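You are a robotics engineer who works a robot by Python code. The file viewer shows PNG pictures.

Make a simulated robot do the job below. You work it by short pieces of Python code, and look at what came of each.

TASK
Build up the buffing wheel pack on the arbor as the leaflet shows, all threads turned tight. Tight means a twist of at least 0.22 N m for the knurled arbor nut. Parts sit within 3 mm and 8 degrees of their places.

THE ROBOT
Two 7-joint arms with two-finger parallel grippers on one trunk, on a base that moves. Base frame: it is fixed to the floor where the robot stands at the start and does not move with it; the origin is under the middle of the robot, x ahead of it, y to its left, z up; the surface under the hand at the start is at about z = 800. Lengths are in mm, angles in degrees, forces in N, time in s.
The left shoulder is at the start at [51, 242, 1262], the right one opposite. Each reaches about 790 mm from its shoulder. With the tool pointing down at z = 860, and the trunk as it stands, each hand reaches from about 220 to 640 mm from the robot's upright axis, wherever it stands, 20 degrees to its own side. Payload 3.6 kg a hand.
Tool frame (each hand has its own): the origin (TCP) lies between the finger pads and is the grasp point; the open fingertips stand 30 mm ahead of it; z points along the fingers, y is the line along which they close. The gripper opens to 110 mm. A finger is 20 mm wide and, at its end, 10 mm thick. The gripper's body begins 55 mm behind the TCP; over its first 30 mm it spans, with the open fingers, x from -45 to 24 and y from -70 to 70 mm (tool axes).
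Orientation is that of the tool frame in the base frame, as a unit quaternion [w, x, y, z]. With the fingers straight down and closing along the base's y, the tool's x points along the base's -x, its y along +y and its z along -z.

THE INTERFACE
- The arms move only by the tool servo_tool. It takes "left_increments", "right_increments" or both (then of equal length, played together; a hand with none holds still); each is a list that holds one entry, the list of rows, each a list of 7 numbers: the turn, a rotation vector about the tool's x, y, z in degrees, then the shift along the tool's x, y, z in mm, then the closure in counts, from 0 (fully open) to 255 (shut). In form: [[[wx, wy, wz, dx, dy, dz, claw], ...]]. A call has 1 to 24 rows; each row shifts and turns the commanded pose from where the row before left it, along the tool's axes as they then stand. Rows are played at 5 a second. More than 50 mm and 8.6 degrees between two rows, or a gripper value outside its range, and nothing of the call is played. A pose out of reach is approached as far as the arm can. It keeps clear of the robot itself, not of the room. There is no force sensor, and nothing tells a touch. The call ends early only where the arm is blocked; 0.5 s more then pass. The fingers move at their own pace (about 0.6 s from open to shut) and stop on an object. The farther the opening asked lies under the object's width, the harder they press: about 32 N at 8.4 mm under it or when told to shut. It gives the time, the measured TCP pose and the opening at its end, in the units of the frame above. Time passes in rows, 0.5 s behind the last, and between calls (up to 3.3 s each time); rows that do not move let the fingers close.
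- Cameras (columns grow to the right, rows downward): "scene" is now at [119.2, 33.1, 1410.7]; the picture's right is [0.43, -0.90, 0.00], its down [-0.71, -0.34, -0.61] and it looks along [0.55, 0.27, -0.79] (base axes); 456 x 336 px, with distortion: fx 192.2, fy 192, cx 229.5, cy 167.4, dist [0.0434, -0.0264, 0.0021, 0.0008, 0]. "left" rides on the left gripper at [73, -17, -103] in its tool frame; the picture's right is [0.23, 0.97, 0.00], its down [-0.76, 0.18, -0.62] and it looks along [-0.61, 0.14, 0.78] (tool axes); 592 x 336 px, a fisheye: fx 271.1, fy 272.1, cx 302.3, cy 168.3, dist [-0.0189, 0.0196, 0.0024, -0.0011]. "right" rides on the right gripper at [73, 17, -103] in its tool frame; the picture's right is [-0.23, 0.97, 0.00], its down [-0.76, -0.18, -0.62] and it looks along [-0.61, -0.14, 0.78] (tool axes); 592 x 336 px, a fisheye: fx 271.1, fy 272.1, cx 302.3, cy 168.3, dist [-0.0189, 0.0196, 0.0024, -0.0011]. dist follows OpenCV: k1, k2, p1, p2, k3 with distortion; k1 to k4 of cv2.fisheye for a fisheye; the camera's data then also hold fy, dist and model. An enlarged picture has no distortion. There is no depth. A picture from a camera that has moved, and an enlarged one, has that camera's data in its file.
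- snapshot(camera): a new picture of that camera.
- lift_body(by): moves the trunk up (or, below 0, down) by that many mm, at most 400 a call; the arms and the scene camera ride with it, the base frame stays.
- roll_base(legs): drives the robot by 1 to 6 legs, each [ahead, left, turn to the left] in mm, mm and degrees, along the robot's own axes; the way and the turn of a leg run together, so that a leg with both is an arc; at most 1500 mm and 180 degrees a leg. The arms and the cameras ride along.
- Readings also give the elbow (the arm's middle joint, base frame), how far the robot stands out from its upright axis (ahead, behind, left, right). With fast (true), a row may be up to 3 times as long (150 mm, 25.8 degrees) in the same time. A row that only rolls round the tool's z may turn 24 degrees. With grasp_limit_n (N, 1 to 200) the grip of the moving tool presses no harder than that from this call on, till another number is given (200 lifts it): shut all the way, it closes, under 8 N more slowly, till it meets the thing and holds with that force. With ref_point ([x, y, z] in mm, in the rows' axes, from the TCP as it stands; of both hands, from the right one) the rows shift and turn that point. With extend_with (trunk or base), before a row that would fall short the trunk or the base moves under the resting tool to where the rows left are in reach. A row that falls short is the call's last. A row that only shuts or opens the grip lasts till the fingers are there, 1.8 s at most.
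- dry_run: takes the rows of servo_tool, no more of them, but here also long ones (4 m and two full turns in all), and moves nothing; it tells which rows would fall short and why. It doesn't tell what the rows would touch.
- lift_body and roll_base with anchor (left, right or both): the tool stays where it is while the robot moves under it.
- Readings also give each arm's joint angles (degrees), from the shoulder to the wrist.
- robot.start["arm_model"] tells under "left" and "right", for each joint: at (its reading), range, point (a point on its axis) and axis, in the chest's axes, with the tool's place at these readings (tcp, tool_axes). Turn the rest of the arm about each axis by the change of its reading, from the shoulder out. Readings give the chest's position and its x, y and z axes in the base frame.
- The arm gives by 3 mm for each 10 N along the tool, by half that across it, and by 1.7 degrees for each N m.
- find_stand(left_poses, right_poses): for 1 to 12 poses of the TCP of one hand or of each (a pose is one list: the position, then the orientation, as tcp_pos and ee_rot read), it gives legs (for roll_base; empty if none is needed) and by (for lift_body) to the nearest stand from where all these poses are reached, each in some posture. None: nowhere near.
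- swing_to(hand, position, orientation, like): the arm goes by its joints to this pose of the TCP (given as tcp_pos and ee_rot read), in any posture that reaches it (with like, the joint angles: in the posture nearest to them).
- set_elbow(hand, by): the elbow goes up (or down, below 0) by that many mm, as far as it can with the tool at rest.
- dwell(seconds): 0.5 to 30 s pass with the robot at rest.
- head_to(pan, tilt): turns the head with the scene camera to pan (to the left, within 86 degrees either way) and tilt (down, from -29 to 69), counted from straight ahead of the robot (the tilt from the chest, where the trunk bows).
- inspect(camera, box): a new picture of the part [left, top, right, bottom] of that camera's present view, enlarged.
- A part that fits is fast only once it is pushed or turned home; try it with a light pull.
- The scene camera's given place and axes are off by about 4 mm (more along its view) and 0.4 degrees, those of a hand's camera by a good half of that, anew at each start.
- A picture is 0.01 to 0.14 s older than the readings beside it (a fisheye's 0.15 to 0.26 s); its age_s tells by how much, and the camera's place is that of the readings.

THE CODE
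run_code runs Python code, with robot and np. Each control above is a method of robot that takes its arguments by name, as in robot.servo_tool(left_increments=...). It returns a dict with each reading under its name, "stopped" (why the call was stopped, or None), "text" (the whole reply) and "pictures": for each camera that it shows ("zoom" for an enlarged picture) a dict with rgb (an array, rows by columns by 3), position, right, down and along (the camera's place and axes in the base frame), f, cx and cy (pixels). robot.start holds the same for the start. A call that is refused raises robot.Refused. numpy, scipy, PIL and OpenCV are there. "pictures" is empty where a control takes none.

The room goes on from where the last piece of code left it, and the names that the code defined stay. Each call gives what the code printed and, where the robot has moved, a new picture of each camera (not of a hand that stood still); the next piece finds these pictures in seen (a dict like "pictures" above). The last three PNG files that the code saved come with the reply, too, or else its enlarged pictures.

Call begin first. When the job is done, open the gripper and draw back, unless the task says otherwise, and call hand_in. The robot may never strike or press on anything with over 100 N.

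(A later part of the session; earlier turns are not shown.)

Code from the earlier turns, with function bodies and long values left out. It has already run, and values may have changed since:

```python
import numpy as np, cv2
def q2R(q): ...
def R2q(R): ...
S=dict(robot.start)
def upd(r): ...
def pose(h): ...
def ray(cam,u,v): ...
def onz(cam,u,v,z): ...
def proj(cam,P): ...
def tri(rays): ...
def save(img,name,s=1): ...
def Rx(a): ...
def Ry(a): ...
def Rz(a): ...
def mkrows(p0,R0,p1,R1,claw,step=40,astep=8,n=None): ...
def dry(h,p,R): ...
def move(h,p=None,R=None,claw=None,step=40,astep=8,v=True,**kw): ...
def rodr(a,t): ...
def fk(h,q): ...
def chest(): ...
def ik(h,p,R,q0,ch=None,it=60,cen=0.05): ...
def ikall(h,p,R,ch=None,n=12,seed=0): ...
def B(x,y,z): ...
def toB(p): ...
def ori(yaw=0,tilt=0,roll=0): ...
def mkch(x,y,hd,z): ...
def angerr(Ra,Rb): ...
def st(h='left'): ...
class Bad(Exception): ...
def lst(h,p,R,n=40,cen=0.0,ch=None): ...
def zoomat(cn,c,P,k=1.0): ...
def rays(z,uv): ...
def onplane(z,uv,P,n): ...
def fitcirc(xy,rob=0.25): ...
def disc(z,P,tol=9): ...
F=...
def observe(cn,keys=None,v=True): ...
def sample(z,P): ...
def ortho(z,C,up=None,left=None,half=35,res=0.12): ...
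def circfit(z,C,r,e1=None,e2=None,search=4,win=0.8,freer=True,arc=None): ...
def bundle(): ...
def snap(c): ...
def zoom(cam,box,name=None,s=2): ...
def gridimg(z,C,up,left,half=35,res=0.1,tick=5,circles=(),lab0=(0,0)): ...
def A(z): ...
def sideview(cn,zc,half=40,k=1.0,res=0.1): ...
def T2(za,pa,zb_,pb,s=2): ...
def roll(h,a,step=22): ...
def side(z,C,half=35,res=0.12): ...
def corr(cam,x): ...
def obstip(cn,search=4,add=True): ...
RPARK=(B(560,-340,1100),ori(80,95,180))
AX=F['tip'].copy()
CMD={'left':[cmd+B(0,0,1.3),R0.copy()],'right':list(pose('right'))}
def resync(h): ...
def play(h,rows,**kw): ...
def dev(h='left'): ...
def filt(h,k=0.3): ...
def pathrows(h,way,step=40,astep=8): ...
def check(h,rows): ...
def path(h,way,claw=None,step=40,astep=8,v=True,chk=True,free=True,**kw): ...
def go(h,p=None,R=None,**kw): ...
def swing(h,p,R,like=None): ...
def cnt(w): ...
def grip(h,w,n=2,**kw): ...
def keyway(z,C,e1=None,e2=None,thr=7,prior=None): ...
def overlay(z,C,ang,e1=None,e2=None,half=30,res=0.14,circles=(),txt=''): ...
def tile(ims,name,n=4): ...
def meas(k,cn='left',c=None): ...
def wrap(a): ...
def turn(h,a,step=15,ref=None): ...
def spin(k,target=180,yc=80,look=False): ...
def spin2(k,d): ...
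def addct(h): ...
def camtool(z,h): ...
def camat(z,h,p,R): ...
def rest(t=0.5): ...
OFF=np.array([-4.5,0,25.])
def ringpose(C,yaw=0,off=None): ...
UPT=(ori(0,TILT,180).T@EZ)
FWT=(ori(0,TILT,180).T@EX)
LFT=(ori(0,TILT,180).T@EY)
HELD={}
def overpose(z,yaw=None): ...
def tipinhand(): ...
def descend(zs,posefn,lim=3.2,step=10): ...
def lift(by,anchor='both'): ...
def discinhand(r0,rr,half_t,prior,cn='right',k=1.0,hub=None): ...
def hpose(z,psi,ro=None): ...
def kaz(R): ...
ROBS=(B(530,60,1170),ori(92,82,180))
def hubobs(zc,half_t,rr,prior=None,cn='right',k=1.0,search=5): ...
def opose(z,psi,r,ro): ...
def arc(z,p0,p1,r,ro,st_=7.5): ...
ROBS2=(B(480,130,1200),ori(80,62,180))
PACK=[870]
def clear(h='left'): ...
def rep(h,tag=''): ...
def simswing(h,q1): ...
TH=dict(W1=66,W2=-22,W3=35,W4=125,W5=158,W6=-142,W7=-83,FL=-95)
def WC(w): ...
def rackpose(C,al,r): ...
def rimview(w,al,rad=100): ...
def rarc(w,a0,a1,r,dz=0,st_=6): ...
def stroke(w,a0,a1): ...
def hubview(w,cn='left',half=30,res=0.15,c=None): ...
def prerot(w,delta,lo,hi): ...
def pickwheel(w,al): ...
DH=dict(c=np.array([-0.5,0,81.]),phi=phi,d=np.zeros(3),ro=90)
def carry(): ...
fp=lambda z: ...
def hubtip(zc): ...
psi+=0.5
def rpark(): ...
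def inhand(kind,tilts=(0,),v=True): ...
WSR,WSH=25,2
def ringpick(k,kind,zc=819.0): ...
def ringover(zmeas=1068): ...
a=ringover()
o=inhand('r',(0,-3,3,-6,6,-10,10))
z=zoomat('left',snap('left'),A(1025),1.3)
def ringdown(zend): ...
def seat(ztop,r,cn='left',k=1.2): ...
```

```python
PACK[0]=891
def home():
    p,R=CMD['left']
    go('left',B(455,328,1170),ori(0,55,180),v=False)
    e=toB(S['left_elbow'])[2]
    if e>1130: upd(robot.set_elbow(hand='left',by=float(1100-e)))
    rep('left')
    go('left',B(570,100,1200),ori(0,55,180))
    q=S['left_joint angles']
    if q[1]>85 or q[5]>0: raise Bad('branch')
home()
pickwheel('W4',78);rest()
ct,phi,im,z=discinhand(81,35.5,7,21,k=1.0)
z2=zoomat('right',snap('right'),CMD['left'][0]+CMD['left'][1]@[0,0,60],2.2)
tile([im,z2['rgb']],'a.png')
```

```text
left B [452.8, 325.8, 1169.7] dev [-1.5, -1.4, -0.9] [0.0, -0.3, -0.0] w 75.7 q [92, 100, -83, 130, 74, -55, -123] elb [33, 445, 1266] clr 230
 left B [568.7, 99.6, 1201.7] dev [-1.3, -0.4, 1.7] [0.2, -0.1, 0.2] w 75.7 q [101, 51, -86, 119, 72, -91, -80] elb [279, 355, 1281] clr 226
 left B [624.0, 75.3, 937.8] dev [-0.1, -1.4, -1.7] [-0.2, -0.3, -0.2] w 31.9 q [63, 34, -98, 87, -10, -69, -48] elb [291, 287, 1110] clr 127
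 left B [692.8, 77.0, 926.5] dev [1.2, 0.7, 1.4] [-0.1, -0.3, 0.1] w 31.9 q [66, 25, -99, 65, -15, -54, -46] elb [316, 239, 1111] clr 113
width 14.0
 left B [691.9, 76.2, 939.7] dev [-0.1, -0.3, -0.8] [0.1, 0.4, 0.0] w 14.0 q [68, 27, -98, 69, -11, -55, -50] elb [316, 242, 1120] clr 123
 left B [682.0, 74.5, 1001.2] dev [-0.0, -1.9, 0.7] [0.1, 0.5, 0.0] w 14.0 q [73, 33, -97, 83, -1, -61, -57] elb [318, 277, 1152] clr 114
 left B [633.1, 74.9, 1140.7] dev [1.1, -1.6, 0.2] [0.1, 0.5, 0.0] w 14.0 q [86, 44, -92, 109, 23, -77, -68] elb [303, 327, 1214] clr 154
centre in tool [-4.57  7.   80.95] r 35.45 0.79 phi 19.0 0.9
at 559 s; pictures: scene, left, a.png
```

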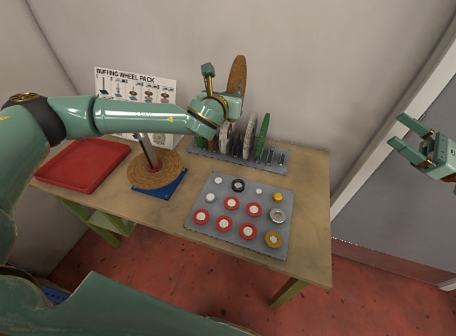

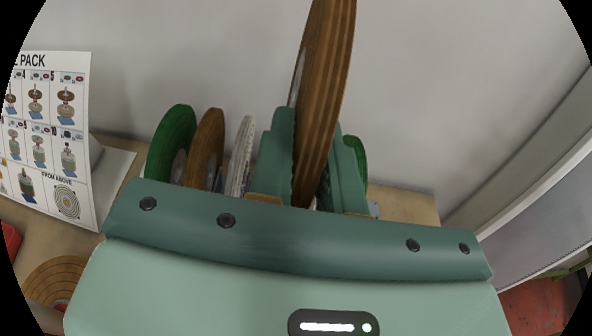

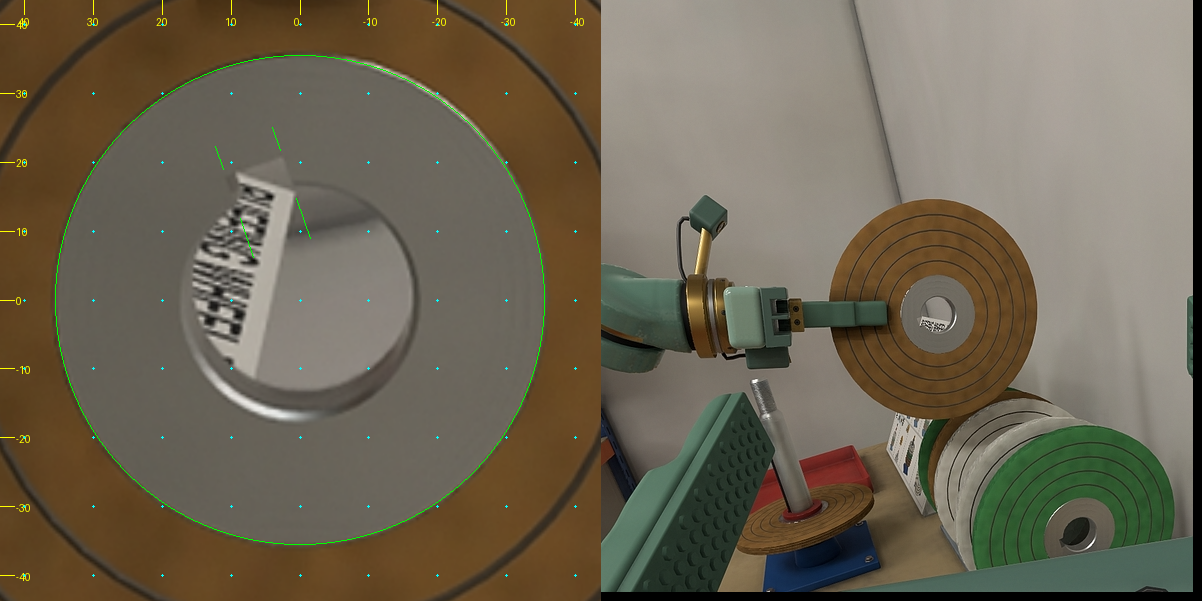

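```python
def wheelover(cx=-2.5):
    global psi,fp
    DH.update(c=np.array([cx,0,81.]),phi=phi,d=np.zeros(3),ro=90)
    psi=carry();fp=lambda z:hpose(z,psi)
    path('right',[RPARK,ROBS,ROBS2],v=False);rest()
    d,a,im,z=hubobs(1104,7,35.5,180,search=7)
    if d[2]<0.5 or np.linalg.norm(d[0]-A(1111))>6: tile([im],'a.png');raise Bad('hub')
    go('left',*fp(1073),step=12,free=False,v=False);rest()
    for i in range(3):
        e,a,im,z=hubtip(1072)
        if np.hypot(e[0],e[1])<1.0 and abs(wrap(a-180))<0.8: break
        if np.hypot(e[0],e[1])>5 or abs(wrap(a-180))>6: tile([im],'a.png');raise Bad('hub2')
        DH['d']=DH['d']-0.8*B(e[0],e[1],0);psi-=0.8*wrap(a-180)
        path('left',[fp(1079),fp(1073)],step=6,free=False,v=False);rest()
    print('psi',psi);rep('left');return im
im=wheelover()
ok=descend([1055,1040,1034,1030,1027,1024,1021,1017,1011],fp,lim=2.2,step=6)
z2=zoomat('right',snap('right'),A(1020));tile([im,z2['rgb']],'a.png')
```

```text
left B [567.9, 57.8, 1201.1] dev [-2.1, -2.2, 1.1] [0.4, -0.3, -0.2] w 14.0 q [98, 44, -86, 120, 65, -96, -72] elb [305, 331, 1274] clr 213
 left B [445.3, 371.4, 1151.1] dev [1.7, 0.9, 1.1] [0.3, 0.0, -0.2] w 14.0 q [129, 111, -133, 104, -12, 37, -23] elb [-4, 434, 1194] clr 212
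 left B [438.0, 355.2, 1105.1] dev [1.4, -1.4, 0.1] [-0.1, -0.1, -0.2] w 14.0 q [138, 120, -145, 113, -8, 19, -27] elb [-30, 413, 1147] clr 202
face centre rel axis [-0.19 -0.81  0.  ] r 35.44 0.73 key az 180.0 0.92
face centre rel axis [-1.68 -1.14  0.  ] r 35.61 0.61 key az 179.1 0.9
tip [-1.13 -0.41  0.  ] 9.42 0.91 hub-tip [-0.54 -0.74 -0.04]
face centre rel axis [-0.76  1.07  0.  ] r 35.68 0.77 key az 180.1 0.91
tip [-0.85 -0.6   0.  ] 9.42 0.87 hub-tip [ 0.09  1.67 -0.04]
face centre rel axis [-1.91 -0.46  0.  ] r 35.52 0.72 key az 180.1 0.9
tip [-1.05 -0.53  0.  ] 9.42 0.91 hub-tip [-0.86  0.07 -0.04]
psi -18.400000000000002
 left B [437.6, 354.9, 1073.0] dev [0.9, -0.2, 0.0] [-0.0, 0.1, -0.0] w 14.0 q [115, 106, -141, 110, 49, 33, -85] elb [5, 439, 1213] clr 202
1055 [1.7, 0.8, -0.2] [-0.0, 0.1, -0.0] [115, 102, -147, 108, 53, 40, -93]
1040 [0.8, -0.6, 0.4] [-0.0, 0.1, 0.1] [110, 97, -148, 106, 57, 47, -99]
1034 [1.3, -1.0, 0.2] [-0.1, -0.0, 0.3] [108, 96, -148, 105, 58, 50, -101]
1030 [-0.2, -0.9, 2.8] [-0.2, -0.7, 0.4] [106, 94, -148, 104, 59, 53, -103]
RESIST
at 578 s; pictures: scene, right, left, a.png
```

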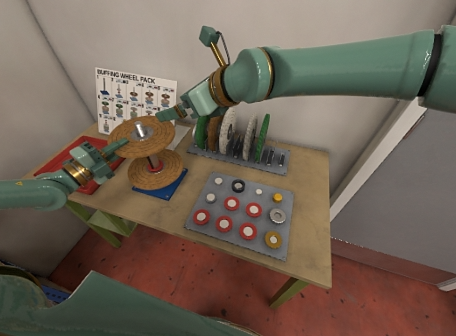

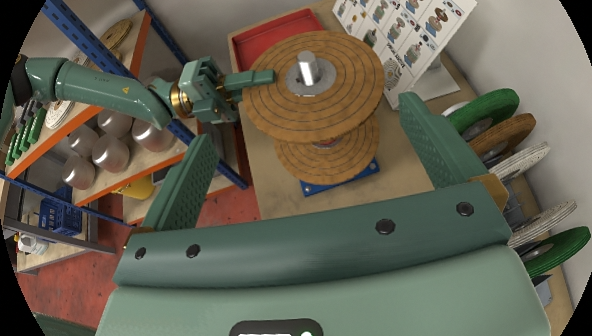

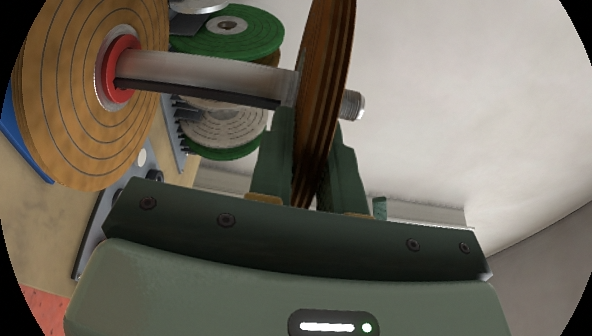

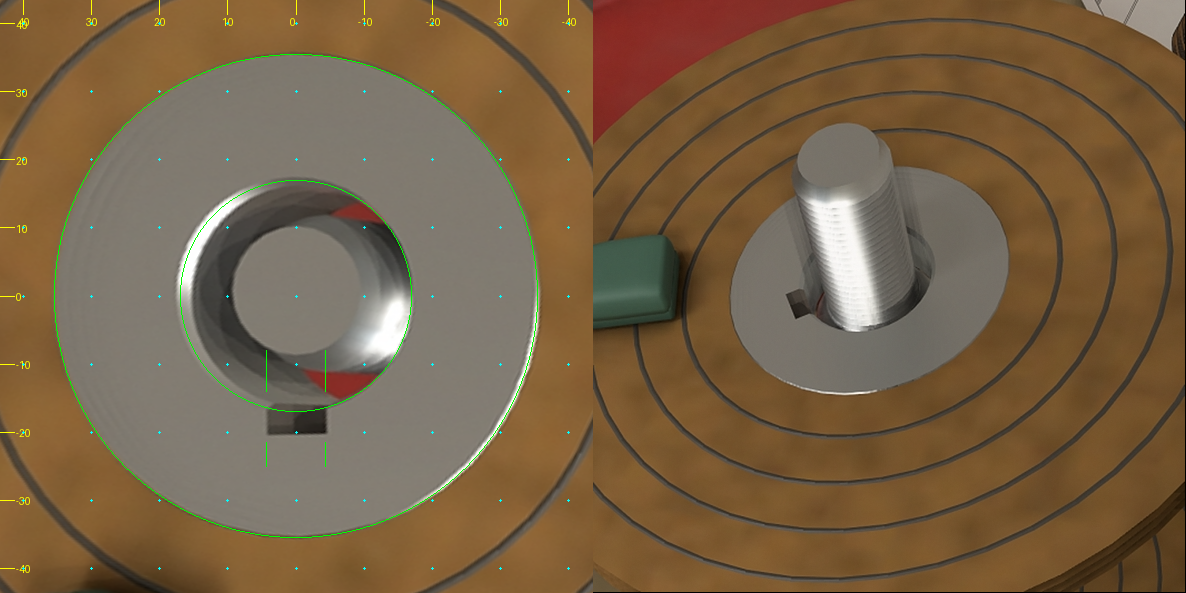

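```python
rest();print(dev())
d,a,im,z=hubobs(1032,7,35.5,180);t=circfit(z,AX,9.5,search=4);print('hub-tip',toB(d[0]-t[0]))
go('left',*fp(1038),free=False);rest()
d,a,im2,z=hubobs(1038,7,35.5,180);t=circfit(z,AX,9.5,search=4);print('hub-tip',toB(d[0]-t[0]))
zl=zoomat('left',snap('left'),A(1030),1.0)
tile([im,im2,zl['rgb']],'a.png')
```

```text
(array([-0.16, -0.88,  2.8 ]), array([-0.12, -0.62,  0.33]))
face centre rel axis [-1.02  0.12  0.  ] r 35.47 0.53 key az 181.7 0.9
hub-tip [ -0.16   0.82 -40.04]
 left B [437.9, 354.1, 1037.1] dev [1.2, -1.0, -0.9] [-0.1, 0.1, -0.1] w 14.0 q [106, 96, -146, 105, 57, 48, -100] elb [45, 444, 1235] clr 176
face centre rel axis [-1.61 -2.4   0.  ] r 35.33 0.67 key az 180.5 0.89
hub-tip [ -0.77  -1.82 -34.04]
at 580 s; pictures: scene, left, a.png
```

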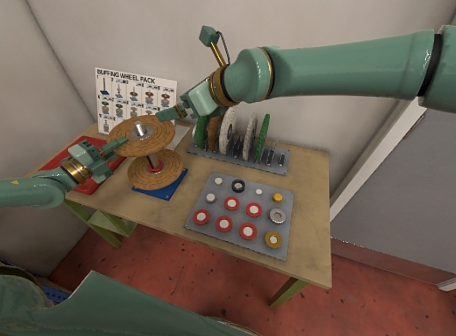

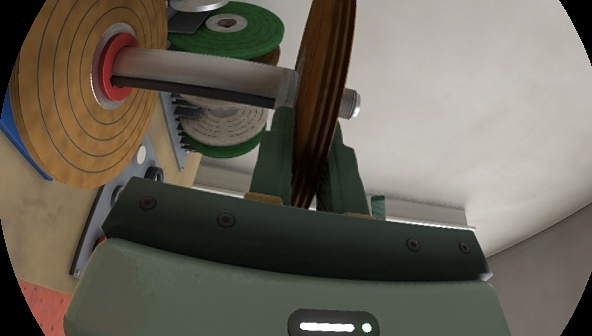

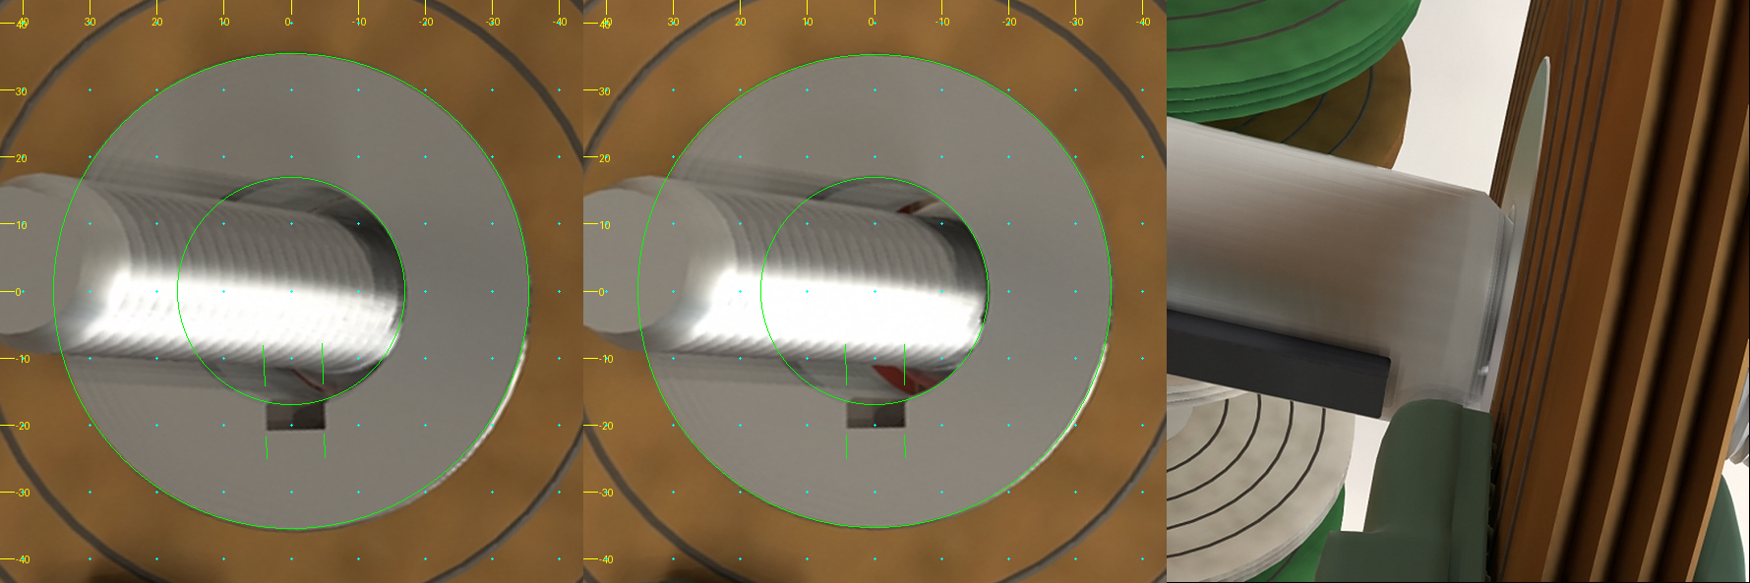

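```python
DH['d']=DH['d']+B(0.9,1.3,0)
check('left',pathrows('left',[fp(910)]))
go('left',*fp(1038),free=False,v=False)
ok=descend([1034,1030,1027,1024,1021,1017,1011],fp,lim=2.4,step=4)
z2=zoomat('right',snap('right'),A(1020));tile([z2['rgb']],'a.png')
```

```text
1034 [0.8, -1.2, 0.1] [-0.1, 0.1, -0.1] [107, 94, -148, 104, 58, 51, -101]
1030 [-0.3, -0.4, 1.1] [-0.1, 0.1, 0.0] [105, 94, -148, 103, 58, 53, -102]
1027 [1.0, -0.1, 1.1] [-0.0, 0.1, -0.0] [104, 93, -148, 103, 59, 54, -103]
1024 [-0.8, 0.5, -0.7] [-0.1, 0.1, -0.1] [103, 92, -148, 103, 60, 56, -104]
1021 [1.7, -0.4, -0.6] [-0.2, -0.0, -0.0] [102, 91, -148, 102, 60, 57, -104]
1017 [1.4, 0.2, 0.5] [-0.1, 0.0, 0.0] [101, 90, -148, 102, 60, 59, -106]
1011 [1.0, 0.7, 0.1] [-0.0, 0.1, -0.0] [99, 88, -148, 100, 61, 61, -107]
at 584 s; pictures: scene, left, a.png
```

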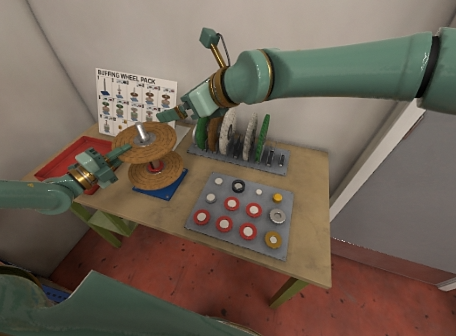

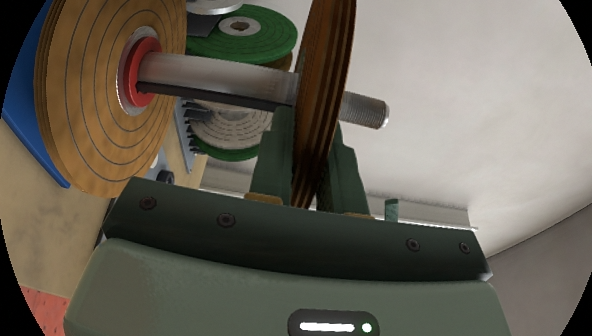

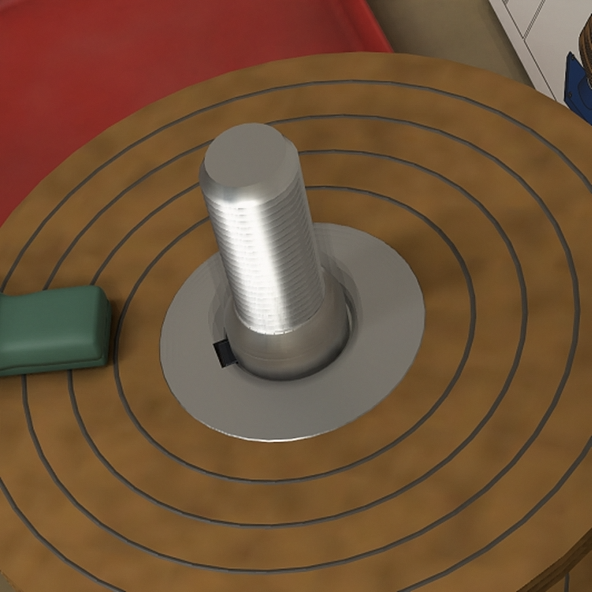

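```python
def wheeldown():
    zs=PACK[0]+7;ze=zs+17
    zl=list(np.arange(995,ze+12,-20.))+[ze+6,ze]
    zl=[z for z in zl if z<CMD['left'][0][2]-1]
    ok=descend(zl,fp,lim=2.6,step=10)
    if not ok: raise Bad('resist')
    grip('left',21,2)
    p,R=CMD['left'];u=R[:,2]
    path('left',[(p-25*u,R),(p-27*u-[0,0,5],R),(p-64*u-[0,0,5],R)],step=9,free=False);
    PACK[0]+=14
    go('left',p-66*u+[0,0,zs-ze+8],R,v=False);rest()
    a,_=sideview('left',zs-12,70,1.8,0.2);return a
tile([wheeldown()],'a.png')
```

```text
995.0 [-0.6, 0.3, 0.0] [-0.0, 0.3, 0.0] [96, 86, -148, 99, 61, 65, -109]
975.0 [-0.1, -0.0, -0.5] [-0.1, 0.2, -0.0] [88, 81, -144, 95, 62, 72, -111]
955.0 [0.8, -0.9, 1.2] [-0.1, 0.2, -0.0] [80, 78, -141, 91, 62, 76, -113]
935.0 [0.9, -0.1, 0.0] [-0.0, 0.2, -0.1] [72, 74, -135, 87, 62, 80, -114]
921 [0.6, 1.4, 0.0] [-0.2, 0.3, -0.1] [68, 73, -132, 84, 61, 81, -114]
915 [0.7, 0.1, 0.2] [-0.2, 0.3, -0.1] [66, 72, -132, 83, 62, 82, -114]
 left B [377.8, 376.6, 911.7] dev [0.9, -0.0, 1.7] [-0.0, 0.3, 0.0] w 21.1 q [54, 78, -124, 85, 54, 88, -116] elb [120, 432, 1191] clr 186
at 593 s; pictures: scene, left, a.png
```

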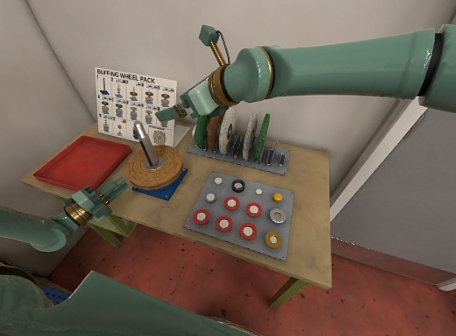

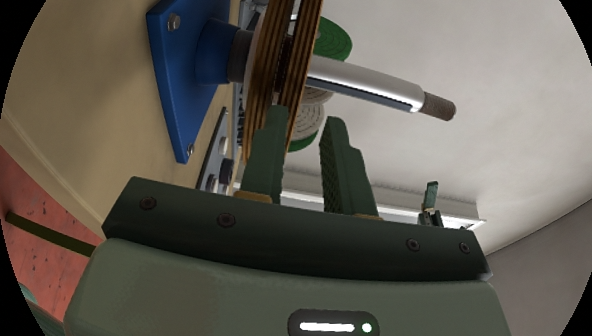

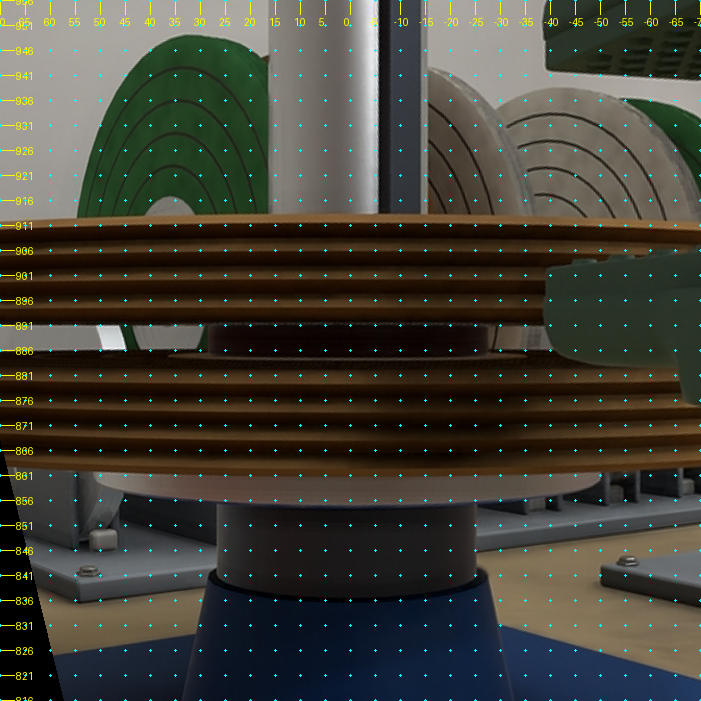

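```python
def back():
    rpark()
    p,R=CMD['left']
    go('left',np.array([p[0],p[1],1160]),R,claw=cnt(50))
    go('left',B(500,270,1200),ori(-20,75,90))
    e=toB(S['left_elbow'])[2]
    if e>1150: upd(robot.set_elbow(hand='left',by=float(1100-e)));rep('left','elbow')
    go('left',B(570,60,1200),ori(0,60,90))
    q=S['left_joint angles']
    if q[1]>85 or q[5]>0: raise Bad('branch')
    roll('left',90);rep('left')
back()
```

```text
left B [374.8, 377.5, 1158.0] dev [-0.6, 0.5, -2.0] [0.2, -0.3, 0.0] w 50.1 q [62, 118, -93, 120, 51, 45, -82] elb [-42, 421, 1324] clr 277
 left B [500.1, 268.2, 1200.3] dev [0.1, -1.8, 0.3] [-0.1, -0.2, 0.2] w 50.1 q [12, 109, -22, 124, 143, 12, -138] elb [74, 434, 1354] clr 188
elbow left B [500.2, 268.5, 1200.6] dev [0.2, -1.0, 0.5] [-0.1, -0.1, 0.1] w 50.1 q [14, 106, -23, 124, 154, 11, -150] elb [72, 436, 1345] clr 188
left hand would fall short: row 4, 5, 6 (row 4: joint 2, 5 at its end (1 is at the shoulder); short by 33.0 mm and 4.0 degrees; another posture of the arm reaches the last pose; with extend_with the robot looks for a place from which the rows are in reach)
Traceback (most recent call last):
  File "code86", line 9, in back
    go('left',B(570,60,1200),ori(0,60,90))
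    ~~^^^^^^^^^^^^^^^^^^^^^^^^^^^^^^^^^^^^
  File "code41", line 46, in go
    def go(h,p=None,R=None,**kw): return path(h,[(p,R)],**kw)
                                         ~~~~^^^^^^^^^^^^^^^^
  File "code41", line 40, in path
    if chk: check(h,rows)
            ~~~~~^^^^^^^^
  File "code41", line 34, in check
    if 'every row is in reach' not in t: print(t); raise Bad('dry')
                                                   ^^^^^^^^^^^^^^^^
Bad: dry
at 603 s; pictures: scene, right, left
```

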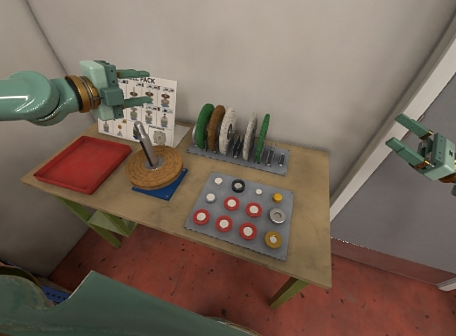

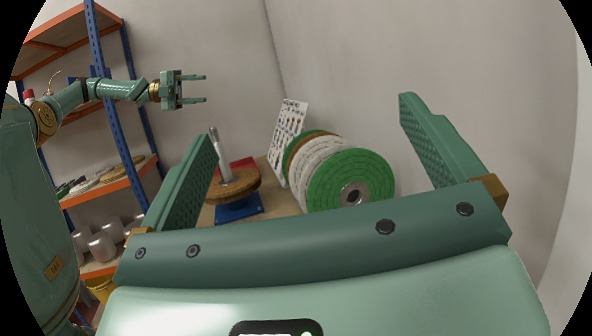

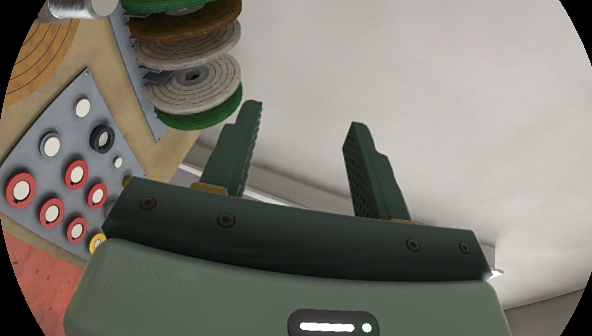

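```python
def tohome():
    for like in ([15,32,23,127,81,-78,-78],[0,70,20,124,75,-45,-60]):
        p,R=B(500,270,1230),ori(-20,75,90)
        q=ik('left',p,R,like,cen=0)[0];simswing('left',q)
        try: swing('left',p,R,like=q);break
        except robot.Refused as e: print(e)
    go('left',B(570,60,1200),ori(0,60,90))
    q=S['left_joint angles']
    if q[1]>85 or q[5]>0: raise Bad('branch')
    roll('left',90);rep('left')
go('left',B(500,270,1230),ori(-20,75,90))
tohome()
```

```text
left B [499.3, 268.8, 1229.5] dev [-0.7, -1.2, -0.5] [-0.1, -0.1, 0.1] w 50.1 q [15, 111, -21, 124, 156, 9, -146] elb [68, 426, 1367] clr 211
[[498, 268, 1231], [488, 205, 1246], [474, 171, 1257], [469, 164, 1261], [475, 179, 1259], [489, 216, 1251], [500, 270, 1230]]
swing left B [500.9, 270.5, 1230.0] dev [0.9, 0.5, 0.0] [0.1, 0.2, 0.1] w 50.1 q [-30, 82, 42, 124, 77, -30, -62] elb [63, 444, 1232] clr 210
 left B [570.6, 58.8, 1200.5] dev [0.6, -1.2, 0.5] [-0.3, 0.0, -0.1] w 50.1 q [-49, 143, 54, 119, 62, -72, 32] elb [283, 299, 1402] clr 284
Traceback (most recent call last):
  File "code87", line 13, in <module>
    tohome()
    ~~~~~~^^
  File "code87", line 10, in tohome
    if q[1]>85 or q[5]>0: raise Bad('branch')
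                          ^^^^^^^^^^^^^^^^^^^
Bad: branch
at 608 s; pictures: scene, left
```

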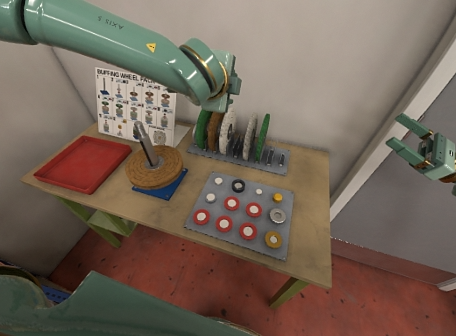

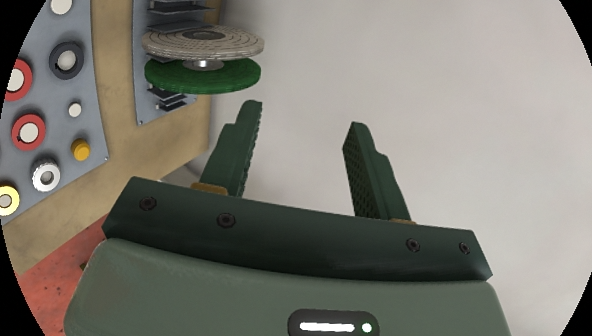

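```python
HOME=(B(570,100,1200),ori(0,50,180))
QH=ik('left',*HOME,[80,46,-62,115,70,-105,-80],cen=0)[0]
def tohome():
    for i in range(3):
        e=toB(S['left_elbow'])[2]
        if e<1120: break
        upd(robot.set_elbow(hand='left',by=float(max(-200,1080-e))));rep('left','elbow')
    simswing('left',QH)
    swing('left',*HOME,like=QH)
    q=S['left_joint angles']
    if q[1]>85 or q[5]>0: raise Bad('branch')
go('left',B(500,270,1230),ori(-20,75,90))
tohome()
```

```text
left B [498.8, 271.2, 1230.8] dev [-1.2, 1.2, 0.8] [-0.1, -0.1, 0.1] w 50.1 q [-28, 82, 41, 124, 77, -31, -62] elb [62, 441, 1231] clr 210
elbow left B [499.3, 271.4, 1230.6] dev [-0.4, 1.0, 0.4] [0.1, 0.0, 0.1] w 50.1 q [16, 50, 21, 124, 87, -72, -70] elb [121, 383, 1079] clr 209
[[499, 271, 1230], [521, 222, 1218], [537, 176, 1210], [547, 138, 1203], [555, 111, 1198], [562, 98, 1197], [570, 99, 1200]]
swing left B [571.1, 100.1, 1199.3] dev [1.1, 0.1, -0.7] [-0.0, -0.2, -0.2] w 50.1 q [82, 46, -62, 115, 77, -105, -87] elb [294, 337, 1223] clr 189
at 613 s; pictures: scene, left
```

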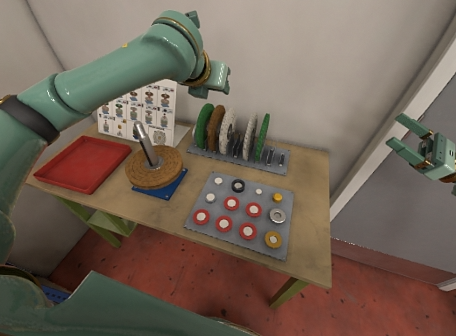

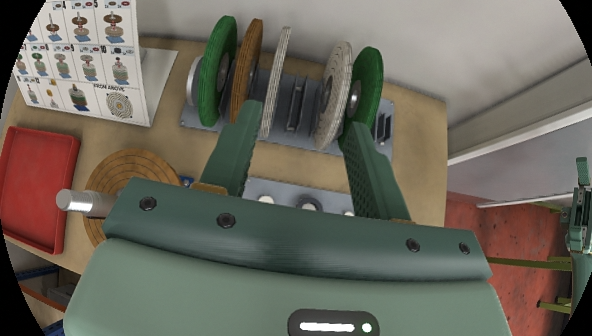

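```python
def ringon(k,kind='r'):
    ims=ringpick(k,kind)
    if abs(HELD['tilt'])>4 or abs(HELD['yaw'])>8: tile(ims,'a.png');raise Bad('held')
    a=ringover()
    ok=descend([1050,1038,1031,1027,1024,1021,1018,1014],overpose,lim=3.4,step=6);rest()
    o=inhand(kind,(0,-3,3,-6,6,-10,10))
    return ok and abs(o[4])<=3,[ims[1],a,o[2]]
ok,ims=ringon('r5');print(ok)
if ok:
    ringdown(PACK[0]+10);PACK[0]+=6;ims+=[seat(PACK[0],27.7)]
tile(ims,'a.png')
```

```text
left B [464.9, 17.4, 925.5] dev [-1.8, -1.1, -1.5] [0.2, 0.3, 0.2] w 73.6 q [48, 37, -85, 119, 22, -98, -63] elb [243, 296, 1071] clr 183
 left B [465.7, 19.0, 838.1] dev [-1.0, 0.5, 1.1] [-0.2, 0.0, 0.1] w 73.6 q [45, 33, -92, 103, 8, -84, -58] elb [233, 279, 1052] clr 170
inhand rel [0.1  0.28] r 27.37 0.71 tilt 0 key 179.8 0.97
width 54.7 (array([-1.17,  0.05,  1.25]), array([ 0.03, -0.1 ,  0.19]))
 left B [466.0, 19.6, 927.5] dev [-0.4, 1.0, 0.2] [-0.1, -0.1, -0.3] w 54.7 q [49, 38, -86, 119, 21, -96, -63] elb [244, 301, 1074] clr 184
inhand rel [0.16 0.23] r 27.64 0.83 tilt 0 key 180.5 0.8
 left B [496.0, 327.5, 1086.3] dev [1.6, -0.3, 0.3] [-0.1, 0.1, 0.2] w 54.7 q [42, 92, -51, 121, 49, -41, -111] elb [84, 444, 1259] clr 142
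tip rel ring [-0.9   1.   10.97] r 9.41 1.0
tip rel ring [-0.46  0.39 11.04] r 9.37 0.89
1050 [1.2, -0.0, -0.7] [-0.1, 0.2, -0.4] [41, 91, -53, 120, 44, -38, -110]
1038 [0.4, 0.1, 0.5] [-0.1, -0.0, -0.4] [40, 90, -54, 119, 40, -37, -107]
1031 [-0.3, -0.7, 0.3] [-0.2, -0.0, -0.5] [39, 90, -54, 119, 38, -36, -106]
1027 [0.7, -0.7, -0.5] [-0.2, 0.1, -0.4] [39, 90, -55, 118, 37, -36, -106]
1024 [0.7, 0.0, 0.3] [-0.2, -0.0, -0.5] [38, 90, -55, 118, 36, -36, -105]
1021 [0.8, -0.0, -0.1] [-0.2, -0.0, -0.3] [38, 89, -55, 118, 35, -36, -104]
1018 [0.1, -0.0, -0.0] [-0.1, -0.0, -0.4] [38, 89, -55, 118, 35, -36, -104]
1014 [0.1, -0.0, -0.2] [-0.1, 0.2, -0.1] [38, 88, -55, 117, 34, -35, -104]
inhand rel [0.09 0.26] r 27.62 0.66 tilt 0 key 180.6 0.79
True
1000.0 [0.6, -0.6, 0.3] [-0.1, -0.0, -0.4] [36, 87, -56, 116, 30, -35, -102]
978.0 [-0.9, -0.6, 1.4] [-0.0, 0.1, -0.3] [34, 85, -57, 114, 24, -34, -98]
956.0 [-0.3, -0.9, -0.2] [-0.1, 0.1, -0.2] [32, 83, -57, 112, 18, -32, -95]
934.0 [-0.1, -1.1, 1.3] [-0.0, -0.1, -0.3] [30, 80, -57, 109, 13, -31, -92]
921 [0.4, -0.8, -0.4] [0.0, -0.2, -0.1] [28, 79, -57, 108, 10, -31, -90]
915 [-0.3, -0.6, 0.6] [-0.0, -0.0, -0.3] [28, 78, -57, 107, 8, -30, -90]
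 left B [448.5, 328.0, 993.0] dev [-0.1, -0.6, -0.0] [-0.1, -0.0, -0.2] w 75.8 q [25, 93, -56, 122, 7, -33, -79] elb [78, 443, 1261] clr 153
seat: off [-0.13 -0.27  0.  ] r 27.8 0.7 implied dz -0.2
at 642 s; pictures: scene, left, a.png
```

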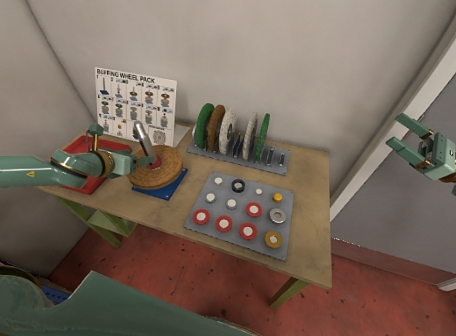

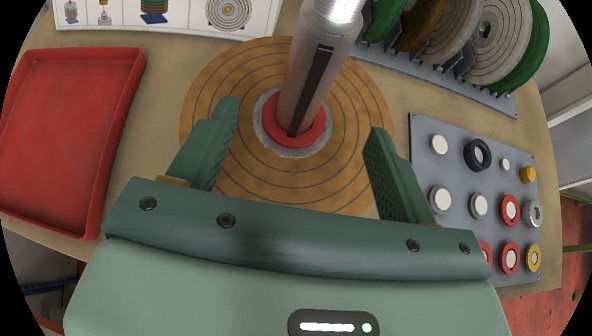

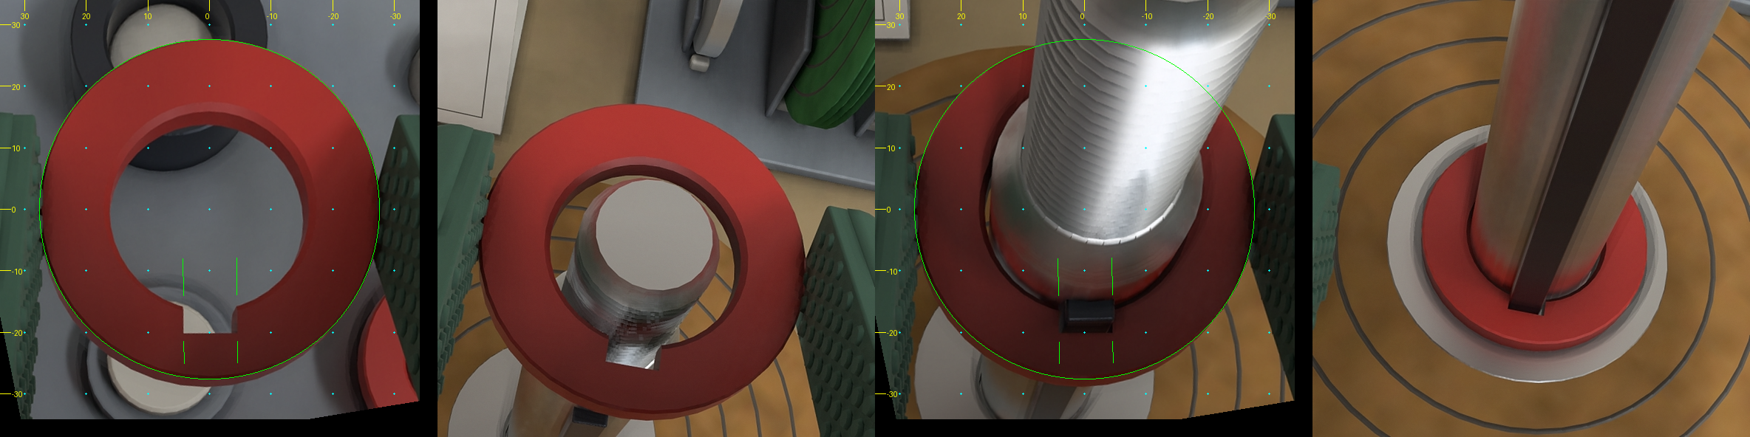

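```python
def home():
    path('left',[(B(455,328,1150),ori(0,55,180)),(B(490,300,1220),ori(0,55,180))],claw=cnt(50))
    tohome()
def carry():
    go('left',B(570,60,1200),ori(0,60,180),free=False)
    e=toB(S['left_elbow'])[2]
    if e>1125: upd(robot.set_elbow(hand='left',by=float(1105-e)))
    roll('left',-90);rep('left')
    psi=-DH['phi']
    path('left',[(B(500,250,1190),ori(-20,78,90)),hpose(1150,-30)],free=False)
    path('left',[hpose(1130,psi),hpose(1105,psi)],step=25,free=False)
    return psi
def getwheel(w,al):
    global ct,phi
    pickwheel(w,al);rest()
    ct,phi,im,z=discinhand(81,35.5,7,TH[w]-al,k=1.0)
    z2=zoomat('right',snap('right'),CMD['left'][0]+CMD['left'][1]@[0,0,60],2.2)
    return [im]+([z2['rgb']] if z2 else [])
home()
tile(getwheel('W2',60),'a.png')
```

```text
left B [491.6, 299.6, 1220.1] dev [1.6, -0.4, 0.1] [0.0, 0.1, -0.1] w 49.7 q [8, 119, -8, 125, 70, -34, -106] elb [78, 407, 1412] clr 246
elbow left B [490.9, 299.2, 1218.8] dev [0.4, -0.6, -1.2] [-0.0, -0.1, -0.3] w 49.7 q [6, 92, 12, 125, 81, -65, -118] elb [90, 442, 1279] clr 246
elbow left B [491.2, 298.9, 1218.8] dev [0.7, -0.9, -1.2] [-0.1, -0.0, -0.3] w 49.7 q [5, 92, 14, 125, 82, -66, -118] elb [87, 445, 1272] clr 246
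elbow left B [491.3, 299.0, 1218.5] dev [0.9, -0.9, -1.5] [-0.1, -0.1, -0.1] w 49.7 q [5, 92, 14, 125, 82, -66, -118] elb [87, 445, 1272] clr 246
[[491, 299, 1220], [494, 312, 1192], [506, 297, 1167], [525, 260, 1153], [545, 209, 1152], [561, 153, 1166], [572, 99, 1191]]
swing left B [571.4, 99.5, 1200.5] dev [1.4, -0.5, 0.5] [0.3, 0.0, 0.2] w 49.7 q [83, 45, -62, 115, 78, -106, -86] elb [295, 336, 1222] clr 188
 left B [640.6, 176.0, 981.9] dev [-1.0, -0.6, -1.4] [-0.1, 0.2, -0.2] w 31.6 q [56, 48, -67, 93, 25, -52, -100] elb [244, 346, 1122] clr 75
 left B [701.8, 176.2, 949.3] dev [0.5, -0.0, 0.5] [-0.2, 0.2, -0.2] w 31.6 q [60, 37, -70, 70, 23, -39, -107] elb [284, 299, 1116] clr 57
width 14.1
 left B [702.3, 176.0, 962.7] dev [0.9, -0.2, -1.2] [0.1, -0.0, 0.1] w 14.1 q [61, 38, -70, 72, 25, -41, -107] elb [282, 304, 1120] clr 56
 left B [690.1, 174.6, 1024.2] dev [-1.3, -1.6, 0.3] [0.2, -0.0, -0.0] w 14.1 q [65, 43, -69, 83, 34, -51, -108] elb [279, 324, 1148] clr 66
 left B [638.4, 175.5, 1162.1] dev [-3.0, -0.7, -1.8] [0.0, -0.0, -0.2] w 14.1 q [76, 53, -65, 104, 55, -72, -106] elb [264, 368, 1200] clr 149
centre in tool [-1.04  7.   82.27] r 35.44 0.8 phi 16.6 0.99
at 657 s; pictures: scene, left, a.png
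```

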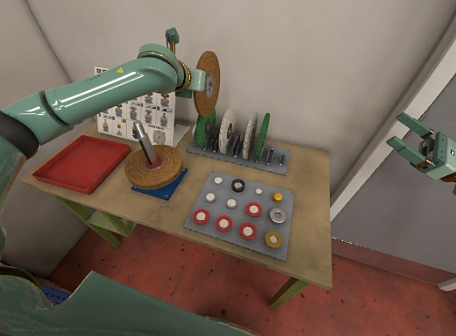

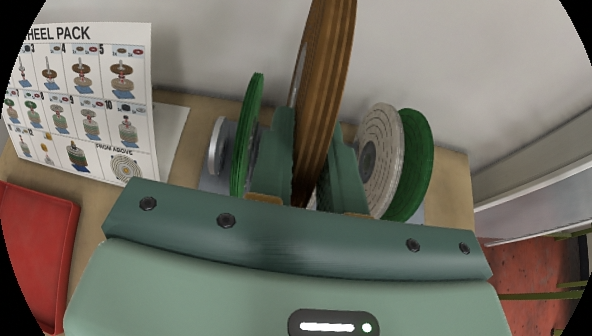

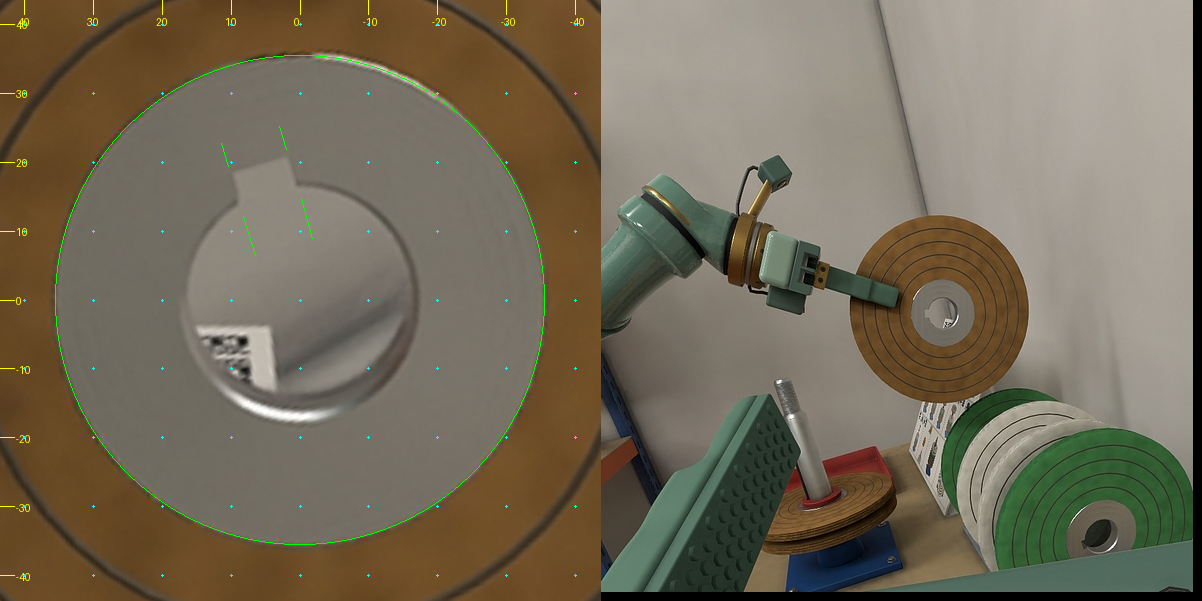

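```python
def feed():
    return descend([1055,1040,1034,1030,1027,1024,1021,1017,1011],fp,lim=2.4,step=6)
im=wheelover(-1.0)
ok=feed()
z2=zoomat('right',snap('right'),A(1020));tile([im,z2['rgb']],'a.png')
```

```text
left B [567.5, 62.4, 1199.8] dev [-2.5, 2.4, -0.2] [-0.1, -0.3, -0.3] w 14.1 q [81, 42, -66, 120, 63, -104, -79] elb [306, 325, 1208] clr 171
 left B [568.3, 59.7, 1199.6] dev [-1.7, -0.3, -0.4] [0.0, -0.2, -0.1] w 14.1 q [46, 3, -16, 120, 42, -126, -30] elb [289, 137, 1043] clr 180
 left B [442.1, 370.9, 1150.6] dev [-0.7, 1.6, 0.6] [0.2, -0.2, -0.0] w 14.1 q [9, 28, 48, 105, 124, -88, -115] elb [98, 302, 998] clr 213
 left B [437.6, 351.7, 1103.8] dev [2.5, -0.3, -1.2] [-0.4, -0.1, -0.0] w 14.1 q [6, 13, 51, 116, 106, -80, -118] elb [83, 223, 961] clr 204
face centre rel axis [ 3.36 -0.43  0.  ] r 35.62 0.63 key az 179.4 0.9
face centre rel axis [ 2.23 -2.97  0.  ] r 35.49 0.63 key az 179.5 0.92
tip [-0.1  -1.62  0.  ] 9.43 0.9 hub-tip [ 2.33 -1.36 -0.04]
face centre rel axis [ 0.22 -0.59  0.  ] r 35.62 0.68 key az 179.5 0.91
tip [-0.11 -1.69  0.  ] 9.44 0.89 hub-tip [ 0.32  1.1  -0.04]
face centre rel axis [-0.3  -0.19  0.  ] r 35.49 0.69 key az 180.5 0.91
tip [-0.11 -1.69  0.  ] 9.44 0.89 hub-tip [-0.19  1.5  -0.04]
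psi -16.225
 left B [431.4, 350.8, 1072.5] dev [-1.6, 0.3, -0.5] [-0.2, 0.1, 0.2] w 14.1 q [4, 9, 51, 113, 107, -80, -125] elb [76, 207, 953] clr 189
1055 [-1.3, 0.9, -2.3] [-0.2, 0.1, 0.2] [5, 7, 52, 111, 107, -81, -129]
1040 [-1.5, 1.6, -0.8] [-0.2, 0.1, 0.2] [4, 6, 52, 109, 108, -81, -132]
1034 [-0.3, 0.5, -1.1] [-0.2, 0.1, 0.2] [4, 6, 52, 108, 109, -81, -133]
1030 [-0.4, 1.7, -1.2] [-0.3, -0.1, 0.1] [4, 6, 52, 107, 109, -81, -134]
1027 [-0.8, 0.5, -2.4] [-0.3, -0.2, 0.2] [4, 6, 52, 107, 109, -81, -134]
1024 [-0.8, 0.3, -1.4] [-0.2, -0.2, 0.3] [4, 5, 52, 106, 109, -81, -135]
1021 [-0.6, -0.1, -1.4] [-0.3, -0.2, 0.4] [4, 5, 52, 106, 109, -81, -136]
1017 [-1.0, -0.1, -2.0] [-0.2, 0.1, 0.2] [5, 5, 53, 105, 109, -82, -136]
1011 [-1.0, 0.0, -1.9] [-0.3, -0.3, 0.3] [5, 4, 53, 105, 110, -82, -138]
at 683 s; pictures: scene, right, left, a.png
```

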